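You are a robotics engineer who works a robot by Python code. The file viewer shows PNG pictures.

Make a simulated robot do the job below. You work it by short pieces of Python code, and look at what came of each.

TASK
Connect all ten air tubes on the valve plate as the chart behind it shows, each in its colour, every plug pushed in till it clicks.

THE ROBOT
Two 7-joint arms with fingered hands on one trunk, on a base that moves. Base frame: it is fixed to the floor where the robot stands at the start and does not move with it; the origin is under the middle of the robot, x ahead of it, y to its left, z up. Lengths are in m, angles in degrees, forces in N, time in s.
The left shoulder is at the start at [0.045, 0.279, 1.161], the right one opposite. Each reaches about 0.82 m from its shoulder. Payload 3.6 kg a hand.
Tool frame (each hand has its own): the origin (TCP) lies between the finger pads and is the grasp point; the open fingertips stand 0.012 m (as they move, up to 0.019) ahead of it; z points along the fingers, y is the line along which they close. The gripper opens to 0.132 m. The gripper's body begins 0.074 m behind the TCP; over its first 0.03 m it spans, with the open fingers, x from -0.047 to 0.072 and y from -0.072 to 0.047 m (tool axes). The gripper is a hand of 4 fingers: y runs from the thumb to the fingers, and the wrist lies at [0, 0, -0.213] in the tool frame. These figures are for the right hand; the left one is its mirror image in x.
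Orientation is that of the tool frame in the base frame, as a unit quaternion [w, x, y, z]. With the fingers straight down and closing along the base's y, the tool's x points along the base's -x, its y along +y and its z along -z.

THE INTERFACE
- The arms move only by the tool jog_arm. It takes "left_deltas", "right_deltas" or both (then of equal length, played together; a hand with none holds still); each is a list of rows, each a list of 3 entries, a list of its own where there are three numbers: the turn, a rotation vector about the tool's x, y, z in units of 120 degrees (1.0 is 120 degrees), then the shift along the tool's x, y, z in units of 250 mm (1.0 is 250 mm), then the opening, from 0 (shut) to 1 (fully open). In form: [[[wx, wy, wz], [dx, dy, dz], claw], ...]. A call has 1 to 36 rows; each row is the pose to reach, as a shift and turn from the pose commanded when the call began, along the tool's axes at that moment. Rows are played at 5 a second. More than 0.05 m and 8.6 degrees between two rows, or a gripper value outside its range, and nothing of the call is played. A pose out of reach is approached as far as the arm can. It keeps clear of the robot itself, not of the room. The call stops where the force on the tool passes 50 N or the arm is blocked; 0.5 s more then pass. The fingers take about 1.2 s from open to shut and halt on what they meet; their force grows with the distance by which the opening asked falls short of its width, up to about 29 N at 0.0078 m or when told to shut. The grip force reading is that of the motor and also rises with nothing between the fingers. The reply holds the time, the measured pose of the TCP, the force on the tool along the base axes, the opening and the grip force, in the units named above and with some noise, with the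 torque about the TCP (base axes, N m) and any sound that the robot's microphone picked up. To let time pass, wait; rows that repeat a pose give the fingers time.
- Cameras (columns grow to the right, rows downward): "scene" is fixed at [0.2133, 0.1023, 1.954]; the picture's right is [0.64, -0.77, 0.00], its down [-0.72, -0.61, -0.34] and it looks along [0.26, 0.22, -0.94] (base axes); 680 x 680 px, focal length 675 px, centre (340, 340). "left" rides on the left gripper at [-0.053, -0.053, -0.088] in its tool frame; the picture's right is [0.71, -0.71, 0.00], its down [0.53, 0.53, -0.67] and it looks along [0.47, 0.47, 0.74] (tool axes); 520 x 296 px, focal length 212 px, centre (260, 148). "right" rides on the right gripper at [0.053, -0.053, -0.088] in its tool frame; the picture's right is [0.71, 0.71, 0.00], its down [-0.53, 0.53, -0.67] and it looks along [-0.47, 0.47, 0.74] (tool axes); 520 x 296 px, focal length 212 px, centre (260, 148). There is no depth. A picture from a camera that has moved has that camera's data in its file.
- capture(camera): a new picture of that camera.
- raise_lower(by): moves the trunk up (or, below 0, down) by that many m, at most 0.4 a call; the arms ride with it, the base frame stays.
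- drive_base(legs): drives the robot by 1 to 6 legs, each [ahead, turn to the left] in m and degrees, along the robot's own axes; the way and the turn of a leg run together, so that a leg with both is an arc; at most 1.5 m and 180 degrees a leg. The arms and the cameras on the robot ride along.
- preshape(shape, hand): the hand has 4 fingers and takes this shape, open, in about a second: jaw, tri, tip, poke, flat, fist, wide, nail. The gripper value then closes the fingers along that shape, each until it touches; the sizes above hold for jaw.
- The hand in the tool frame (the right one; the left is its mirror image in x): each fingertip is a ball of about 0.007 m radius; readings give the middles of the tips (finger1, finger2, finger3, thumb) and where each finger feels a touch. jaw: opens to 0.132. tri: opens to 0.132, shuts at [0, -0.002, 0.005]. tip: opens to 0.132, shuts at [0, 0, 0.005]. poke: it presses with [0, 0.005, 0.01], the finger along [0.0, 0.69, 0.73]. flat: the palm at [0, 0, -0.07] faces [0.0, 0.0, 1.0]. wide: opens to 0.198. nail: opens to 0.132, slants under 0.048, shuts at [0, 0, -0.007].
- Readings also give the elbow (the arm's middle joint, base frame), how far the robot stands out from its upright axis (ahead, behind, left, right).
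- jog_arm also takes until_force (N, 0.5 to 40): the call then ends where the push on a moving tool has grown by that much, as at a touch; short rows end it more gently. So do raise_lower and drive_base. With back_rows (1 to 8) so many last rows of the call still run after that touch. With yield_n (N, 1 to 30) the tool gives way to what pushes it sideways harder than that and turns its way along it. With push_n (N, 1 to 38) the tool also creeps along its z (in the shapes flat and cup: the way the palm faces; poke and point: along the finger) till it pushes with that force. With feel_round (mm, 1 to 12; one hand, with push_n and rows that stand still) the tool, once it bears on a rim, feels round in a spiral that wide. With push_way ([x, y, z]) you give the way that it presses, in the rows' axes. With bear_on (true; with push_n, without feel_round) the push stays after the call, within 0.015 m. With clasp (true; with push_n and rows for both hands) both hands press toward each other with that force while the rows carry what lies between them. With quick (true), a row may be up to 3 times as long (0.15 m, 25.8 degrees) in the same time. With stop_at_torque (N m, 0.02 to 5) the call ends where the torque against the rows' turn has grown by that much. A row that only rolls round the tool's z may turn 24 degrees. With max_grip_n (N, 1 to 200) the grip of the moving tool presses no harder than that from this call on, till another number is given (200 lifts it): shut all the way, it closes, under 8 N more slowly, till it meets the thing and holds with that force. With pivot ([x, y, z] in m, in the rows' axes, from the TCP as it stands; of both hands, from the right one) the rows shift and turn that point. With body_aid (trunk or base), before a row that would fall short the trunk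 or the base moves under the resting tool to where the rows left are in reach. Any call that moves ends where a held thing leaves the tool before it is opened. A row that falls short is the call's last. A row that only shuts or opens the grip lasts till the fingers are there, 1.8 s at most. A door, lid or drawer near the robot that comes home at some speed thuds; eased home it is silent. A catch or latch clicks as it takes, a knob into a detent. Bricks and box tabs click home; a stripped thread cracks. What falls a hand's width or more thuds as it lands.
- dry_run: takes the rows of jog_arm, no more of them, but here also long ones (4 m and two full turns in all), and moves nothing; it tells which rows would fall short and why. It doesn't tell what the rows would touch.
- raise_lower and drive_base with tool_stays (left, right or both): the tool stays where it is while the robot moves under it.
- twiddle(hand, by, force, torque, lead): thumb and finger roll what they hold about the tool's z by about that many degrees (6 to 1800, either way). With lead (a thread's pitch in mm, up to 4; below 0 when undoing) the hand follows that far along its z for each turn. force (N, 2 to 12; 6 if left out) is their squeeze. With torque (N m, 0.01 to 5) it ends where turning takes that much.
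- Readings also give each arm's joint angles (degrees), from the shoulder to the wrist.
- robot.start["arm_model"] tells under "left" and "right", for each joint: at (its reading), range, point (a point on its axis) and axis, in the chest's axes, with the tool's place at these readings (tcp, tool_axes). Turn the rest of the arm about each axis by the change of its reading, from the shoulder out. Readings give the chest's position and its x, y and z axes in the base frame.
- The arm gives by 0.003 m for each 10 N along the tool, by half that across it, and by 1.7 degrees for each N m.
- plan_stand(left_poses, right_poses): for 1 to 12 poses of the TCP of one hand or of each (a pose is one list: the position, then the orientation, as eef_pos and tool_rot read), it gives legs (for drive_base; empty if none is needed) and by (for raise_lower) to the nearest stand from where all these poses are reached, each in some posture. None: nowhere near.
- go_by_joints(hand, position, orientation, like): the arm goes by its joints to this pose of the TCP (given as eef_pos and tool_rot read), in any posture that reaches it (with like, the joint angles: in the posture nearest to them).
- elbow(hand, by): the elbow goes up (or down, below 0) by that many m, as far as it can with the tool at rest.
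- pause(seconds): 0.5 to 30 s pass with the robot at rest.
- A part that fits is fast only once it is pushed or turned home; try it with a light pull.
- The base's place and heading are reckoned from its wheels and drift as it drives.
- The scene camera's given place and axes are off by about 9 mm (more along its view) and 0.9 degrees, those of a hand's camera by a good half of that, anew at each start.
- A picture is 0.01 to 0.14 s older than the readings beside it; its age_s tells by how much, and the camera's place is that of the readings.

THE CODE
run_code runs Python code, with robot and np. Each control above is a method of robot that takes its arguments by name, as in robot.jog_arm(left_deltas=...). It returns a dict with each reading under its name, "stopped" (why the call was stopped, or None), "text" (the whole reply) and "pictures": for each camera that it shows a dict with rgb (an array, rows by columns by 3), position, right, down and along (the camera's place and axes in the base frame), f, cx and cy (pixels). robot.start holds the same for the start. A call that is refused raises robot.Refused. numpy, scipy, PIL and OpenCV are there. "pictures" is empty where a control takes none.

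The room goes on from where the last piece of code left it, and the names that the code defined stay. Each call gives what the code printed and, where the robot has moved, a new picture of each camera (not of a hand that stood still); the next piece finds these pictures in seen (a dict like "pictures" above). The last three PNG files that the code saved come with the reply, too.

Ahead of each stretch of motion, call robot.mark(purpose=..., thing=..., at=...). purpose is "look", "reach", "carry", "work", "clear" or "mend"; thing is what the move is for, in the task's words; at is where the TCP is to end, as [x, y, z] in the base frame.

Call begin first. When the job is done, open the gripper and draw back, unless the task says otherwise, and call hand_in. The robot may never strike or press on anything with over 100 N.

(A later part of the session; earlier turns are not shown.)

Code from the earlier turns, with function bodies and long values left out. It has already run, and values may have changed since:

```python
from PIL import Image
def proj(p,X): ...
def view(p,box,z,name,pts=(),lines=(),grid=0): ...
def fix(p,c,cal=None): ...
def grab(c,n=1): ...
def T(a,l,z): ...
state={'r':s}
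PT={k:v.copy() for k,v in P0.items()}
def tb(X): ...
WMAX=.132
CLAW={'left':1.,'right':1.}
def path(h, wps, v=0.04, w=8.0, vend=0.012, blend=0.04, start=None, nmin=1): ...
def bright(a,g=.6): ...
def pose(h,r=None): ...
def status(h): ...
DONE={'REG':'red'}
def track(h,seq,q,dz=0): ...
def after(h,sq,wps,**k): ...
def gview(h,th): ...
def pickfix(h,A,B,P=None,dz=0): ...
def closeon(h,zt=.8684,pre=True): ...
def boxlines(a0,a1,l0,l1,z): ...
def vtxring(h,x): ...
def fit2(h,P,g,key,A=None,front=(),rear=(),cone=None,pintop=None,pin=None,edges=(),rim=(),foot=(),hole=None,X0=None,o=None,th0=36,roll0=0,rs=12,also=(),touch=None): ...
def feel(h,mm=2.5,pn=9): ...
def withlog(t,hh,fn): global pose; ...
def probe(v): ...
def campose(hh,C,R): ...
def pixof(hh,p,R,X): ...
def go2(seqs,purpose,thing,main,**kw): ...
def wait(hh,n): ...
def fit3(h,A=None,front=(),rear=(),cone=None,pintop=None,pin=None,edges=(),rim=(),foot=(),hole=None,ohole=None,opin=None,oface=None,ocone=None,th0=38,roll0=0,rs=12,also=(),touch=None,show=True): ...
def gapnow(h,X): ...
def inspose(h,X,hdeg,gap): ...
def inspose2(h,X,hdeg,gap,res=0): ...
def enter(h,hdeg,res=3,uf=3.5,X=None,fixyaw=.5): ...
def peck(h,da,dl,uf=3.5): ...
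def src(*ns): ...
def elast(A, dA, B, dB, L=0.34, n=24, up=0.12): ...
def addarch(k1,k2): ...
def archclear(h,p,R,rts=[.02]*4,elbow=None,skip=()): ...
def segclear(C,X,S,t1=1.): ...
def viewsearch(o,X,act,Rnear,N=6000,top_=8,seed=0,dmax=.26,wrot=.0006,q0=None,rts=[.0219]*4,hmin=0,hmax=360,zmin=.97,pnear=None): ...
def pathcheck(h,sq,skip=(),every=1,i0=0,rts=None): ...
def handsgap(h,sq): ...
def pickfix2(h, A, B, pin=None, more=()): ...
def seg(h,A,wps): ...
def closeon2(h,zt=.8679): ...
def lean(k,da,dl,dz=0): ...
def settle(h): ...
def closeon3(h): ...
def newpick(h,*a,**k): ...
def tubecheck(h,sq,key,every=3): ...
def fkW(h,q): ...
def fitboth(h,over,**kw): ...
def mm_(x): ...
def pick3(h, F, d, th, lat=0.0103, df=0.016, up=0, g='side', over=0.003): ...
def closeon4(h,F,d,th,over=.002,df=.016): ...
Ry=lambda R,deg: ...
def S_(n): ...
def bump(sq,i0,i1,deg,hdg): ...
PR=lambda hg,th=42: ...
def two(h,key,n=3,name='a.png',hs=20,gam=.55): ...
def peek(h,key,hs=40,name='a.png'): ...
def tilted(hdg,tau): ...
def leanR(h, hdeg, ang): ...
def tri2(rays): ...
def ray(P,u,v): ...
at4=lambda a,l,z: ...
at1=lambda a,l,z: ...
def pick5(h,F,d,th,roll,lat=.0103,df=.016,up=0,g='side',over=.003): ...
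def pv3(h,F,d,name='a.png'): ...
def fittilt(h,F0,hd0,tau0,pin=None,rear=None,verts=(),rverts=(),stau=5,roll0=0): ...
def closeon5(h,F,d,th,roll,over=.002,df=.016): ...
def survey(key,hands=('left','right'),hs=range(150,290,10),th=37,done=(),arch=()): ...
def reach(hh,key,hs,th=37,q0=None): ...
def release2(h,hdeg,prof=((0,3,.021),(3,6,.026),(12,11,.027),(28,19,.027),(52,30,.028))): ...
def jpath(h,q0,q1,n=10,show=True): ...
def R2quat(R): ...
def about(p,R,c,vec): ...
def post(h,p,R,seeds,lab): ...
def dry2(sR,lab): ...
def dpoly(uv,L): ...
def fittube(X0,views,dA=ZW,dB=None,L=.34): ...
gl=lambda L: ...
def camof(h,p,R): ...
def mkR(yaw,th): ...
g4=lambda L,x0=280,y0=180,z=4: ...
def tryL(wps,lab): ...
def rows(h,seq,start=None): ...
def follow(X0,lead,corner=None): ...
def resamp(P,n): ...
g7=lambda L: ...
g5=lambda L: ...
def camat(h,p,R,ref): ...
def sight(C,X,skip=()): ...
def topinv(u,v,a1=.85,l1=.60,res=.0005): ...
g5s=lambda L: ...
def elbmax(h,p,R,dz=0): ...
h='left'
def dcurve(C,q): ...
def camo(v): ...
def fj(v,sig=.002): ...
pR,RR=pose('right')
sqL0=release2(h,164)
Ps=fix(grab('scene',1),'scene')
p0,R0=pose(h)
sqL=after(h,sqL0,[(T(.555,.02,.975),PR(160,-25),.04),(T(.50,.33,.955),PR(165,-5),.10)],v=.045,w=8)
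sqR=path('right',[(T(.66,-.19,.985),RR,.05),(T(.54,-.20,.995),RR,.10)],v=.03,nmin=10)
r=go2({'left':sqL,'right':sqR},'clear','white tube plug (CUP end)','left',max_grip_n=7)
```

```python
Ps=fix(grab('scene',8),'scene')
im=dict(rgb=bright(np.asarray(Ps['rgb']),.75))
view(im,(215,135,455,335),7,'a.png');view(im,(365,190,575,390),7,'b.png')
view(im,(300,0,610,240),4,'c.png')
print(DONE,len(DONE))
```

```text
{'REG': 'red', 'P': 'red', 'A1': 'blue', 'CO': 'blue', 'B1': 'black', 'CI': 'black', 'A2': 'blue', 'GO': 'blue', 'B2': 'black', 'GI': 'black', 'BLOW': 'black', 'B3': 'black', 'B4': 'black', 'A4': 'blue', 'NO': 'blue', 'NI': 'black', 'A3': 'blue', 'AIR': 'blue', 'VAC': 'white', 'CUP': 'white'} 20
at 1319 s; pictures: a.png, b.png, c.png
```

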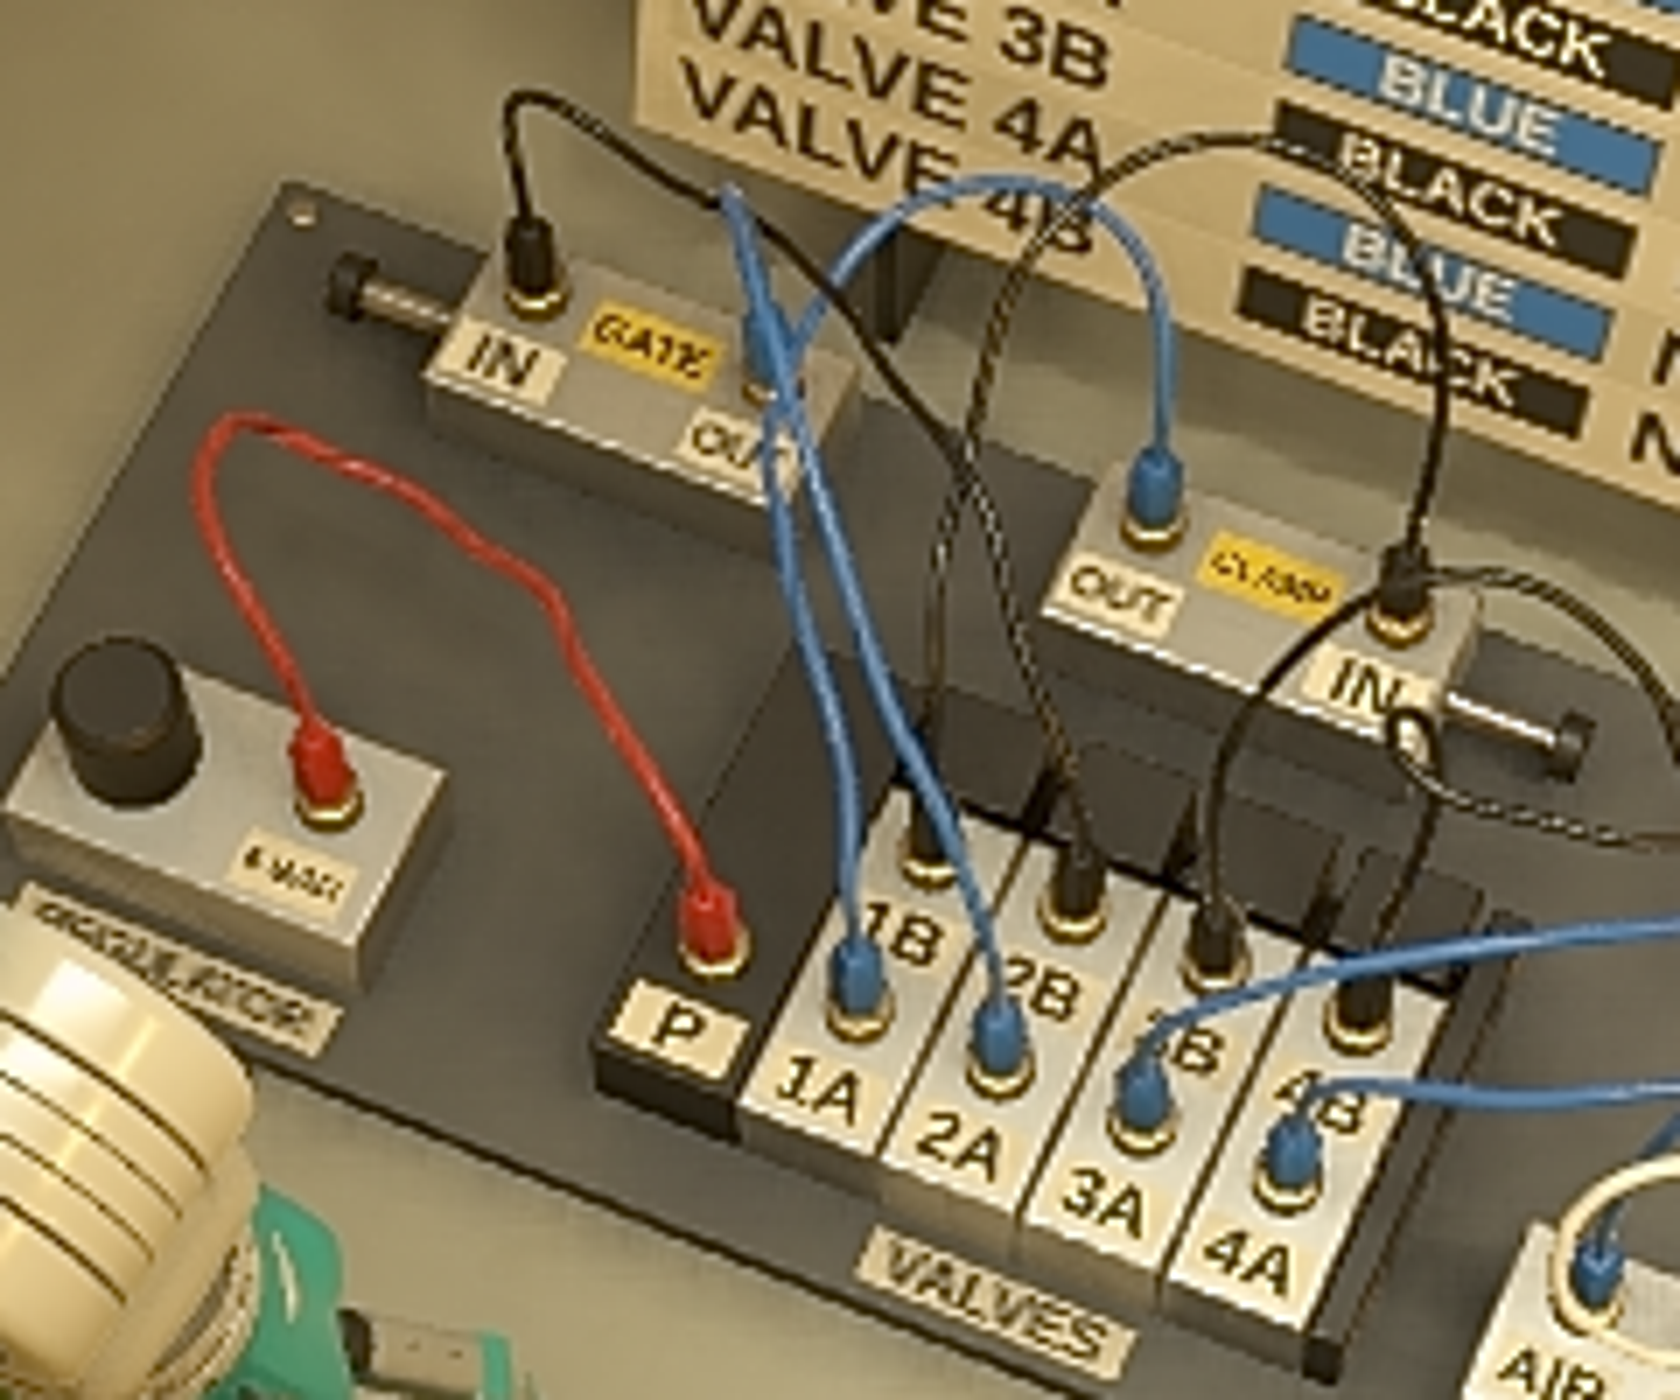

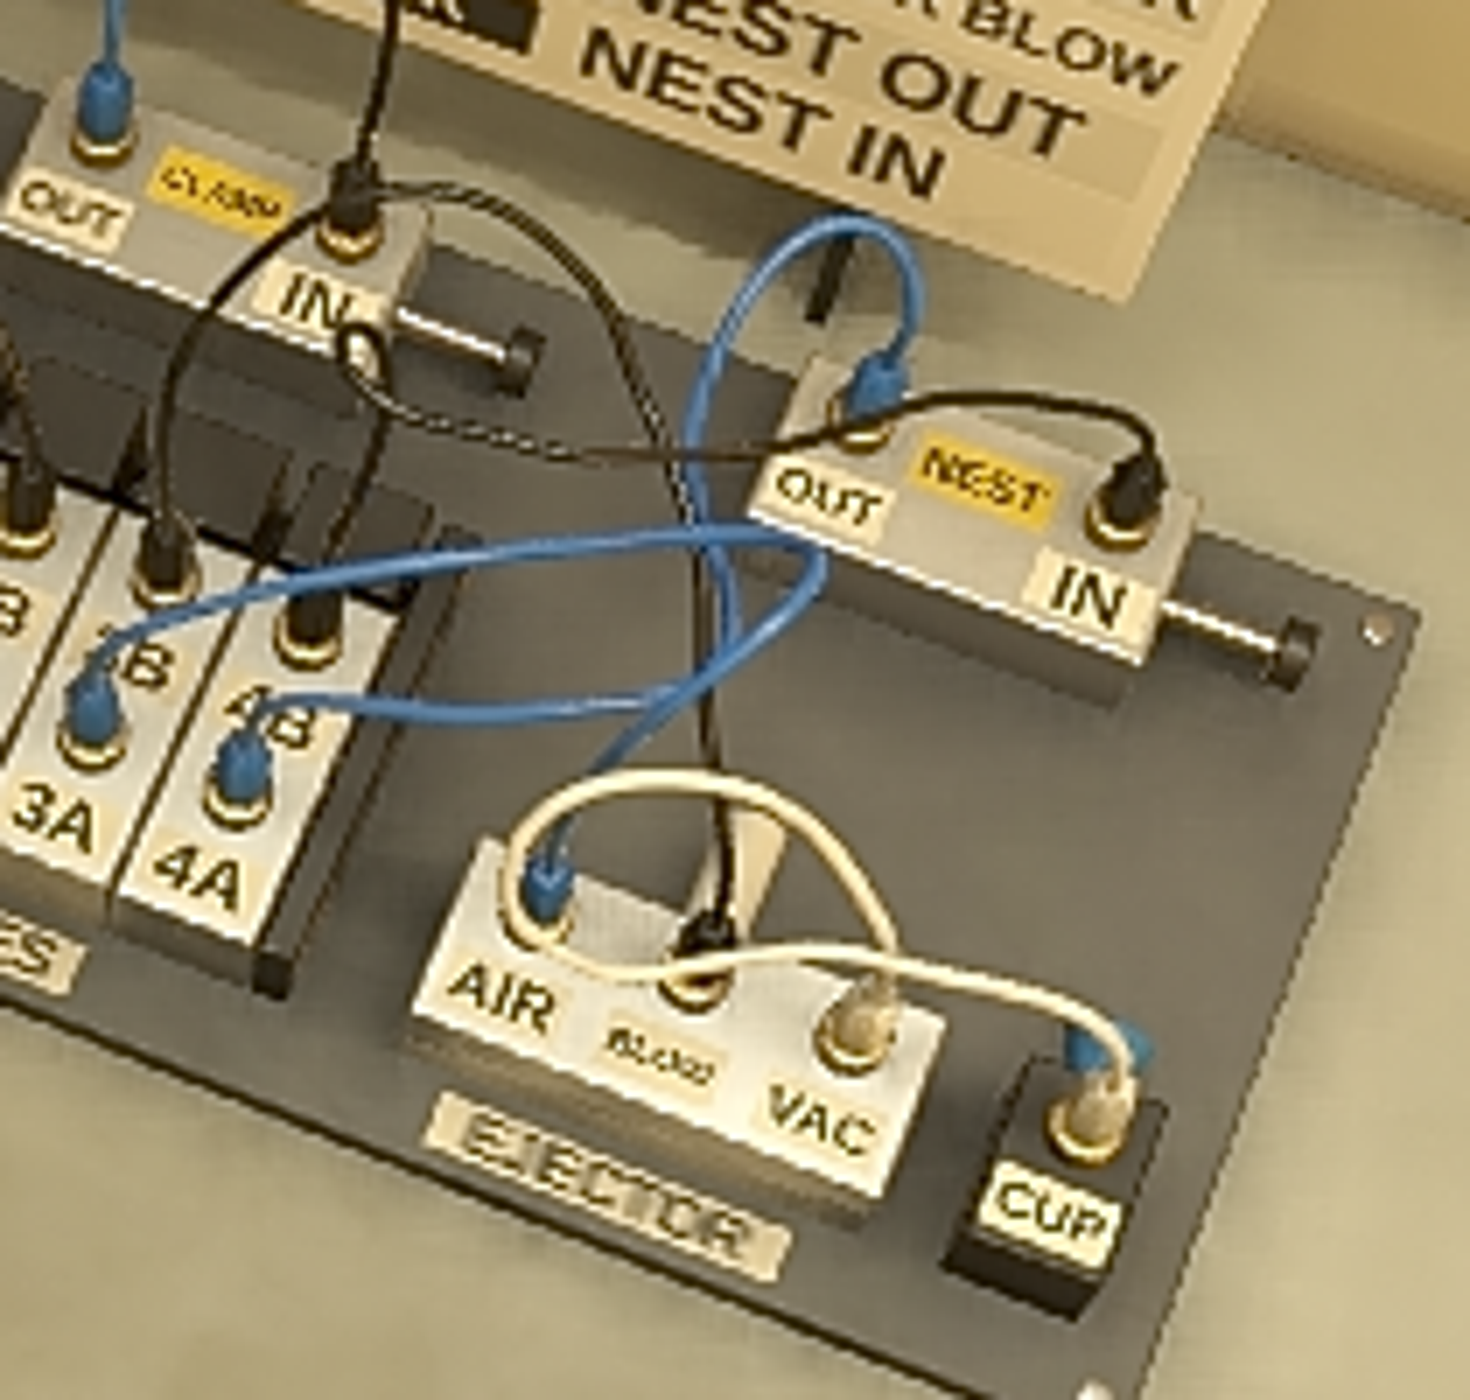

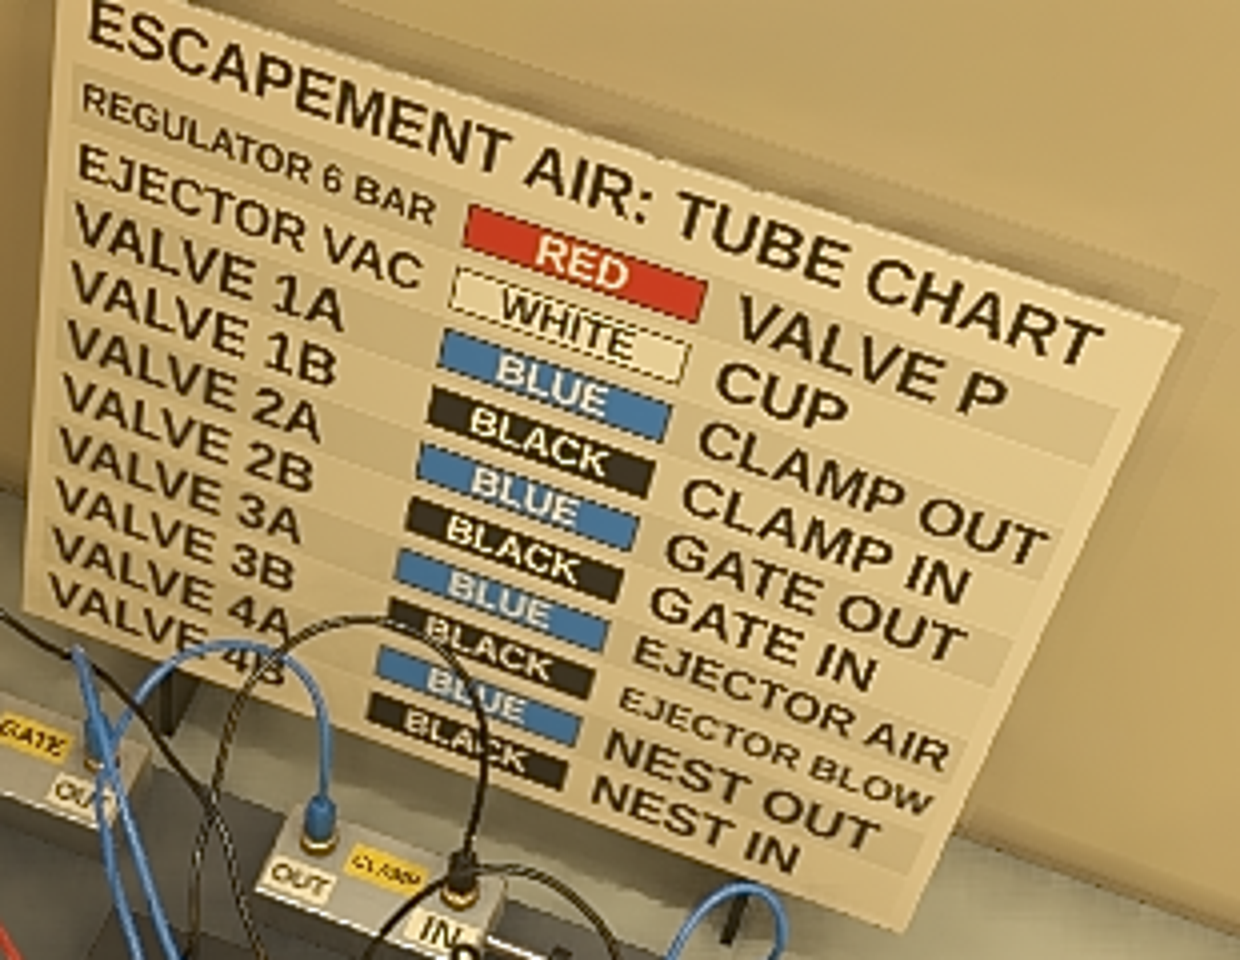

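```python
A0=np.asarray(robot.start['pictures']['scene']['rgb']).astype(np.uint8);A1=np.asarray(Ps['rgb']).clip(0,255).astype(np.uint8)
Image.fromarray(np.hstack([A0,A1])).resize((1904,952),Image.LANCZOS).save('a.png')
```

```text
at 1319 s; pictures: a.png
```

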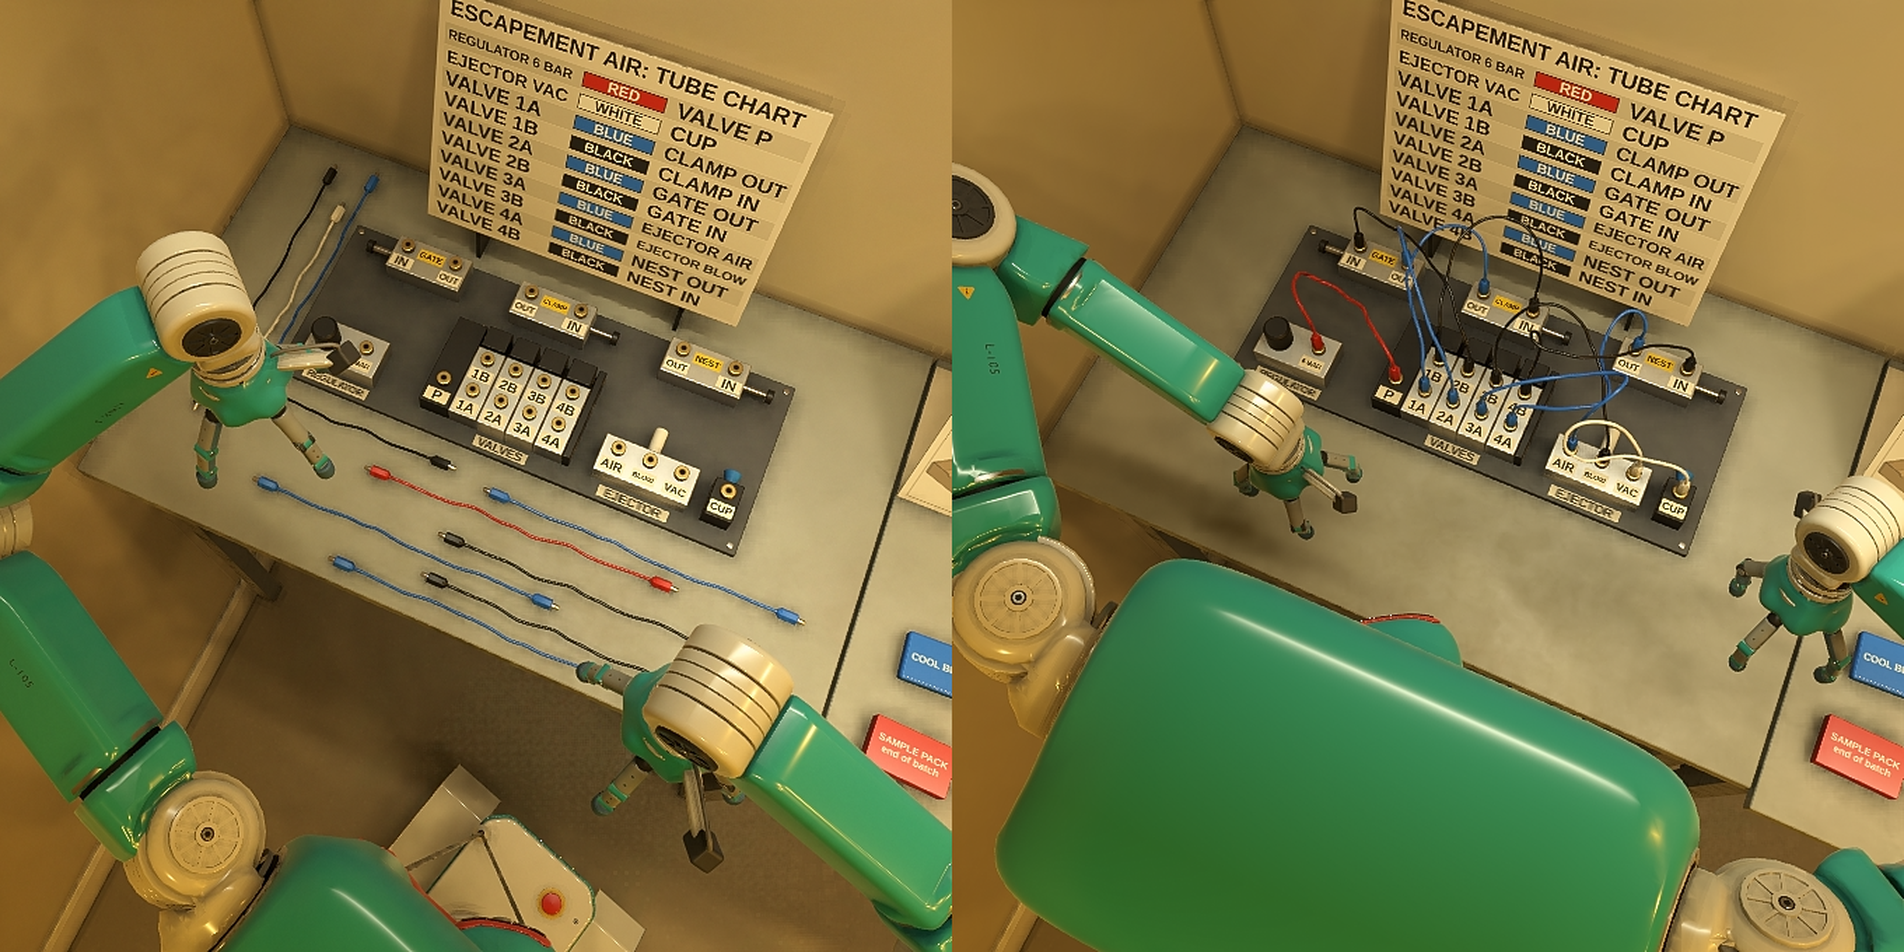

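Request:
hand_in()

```text
Handed in.
```

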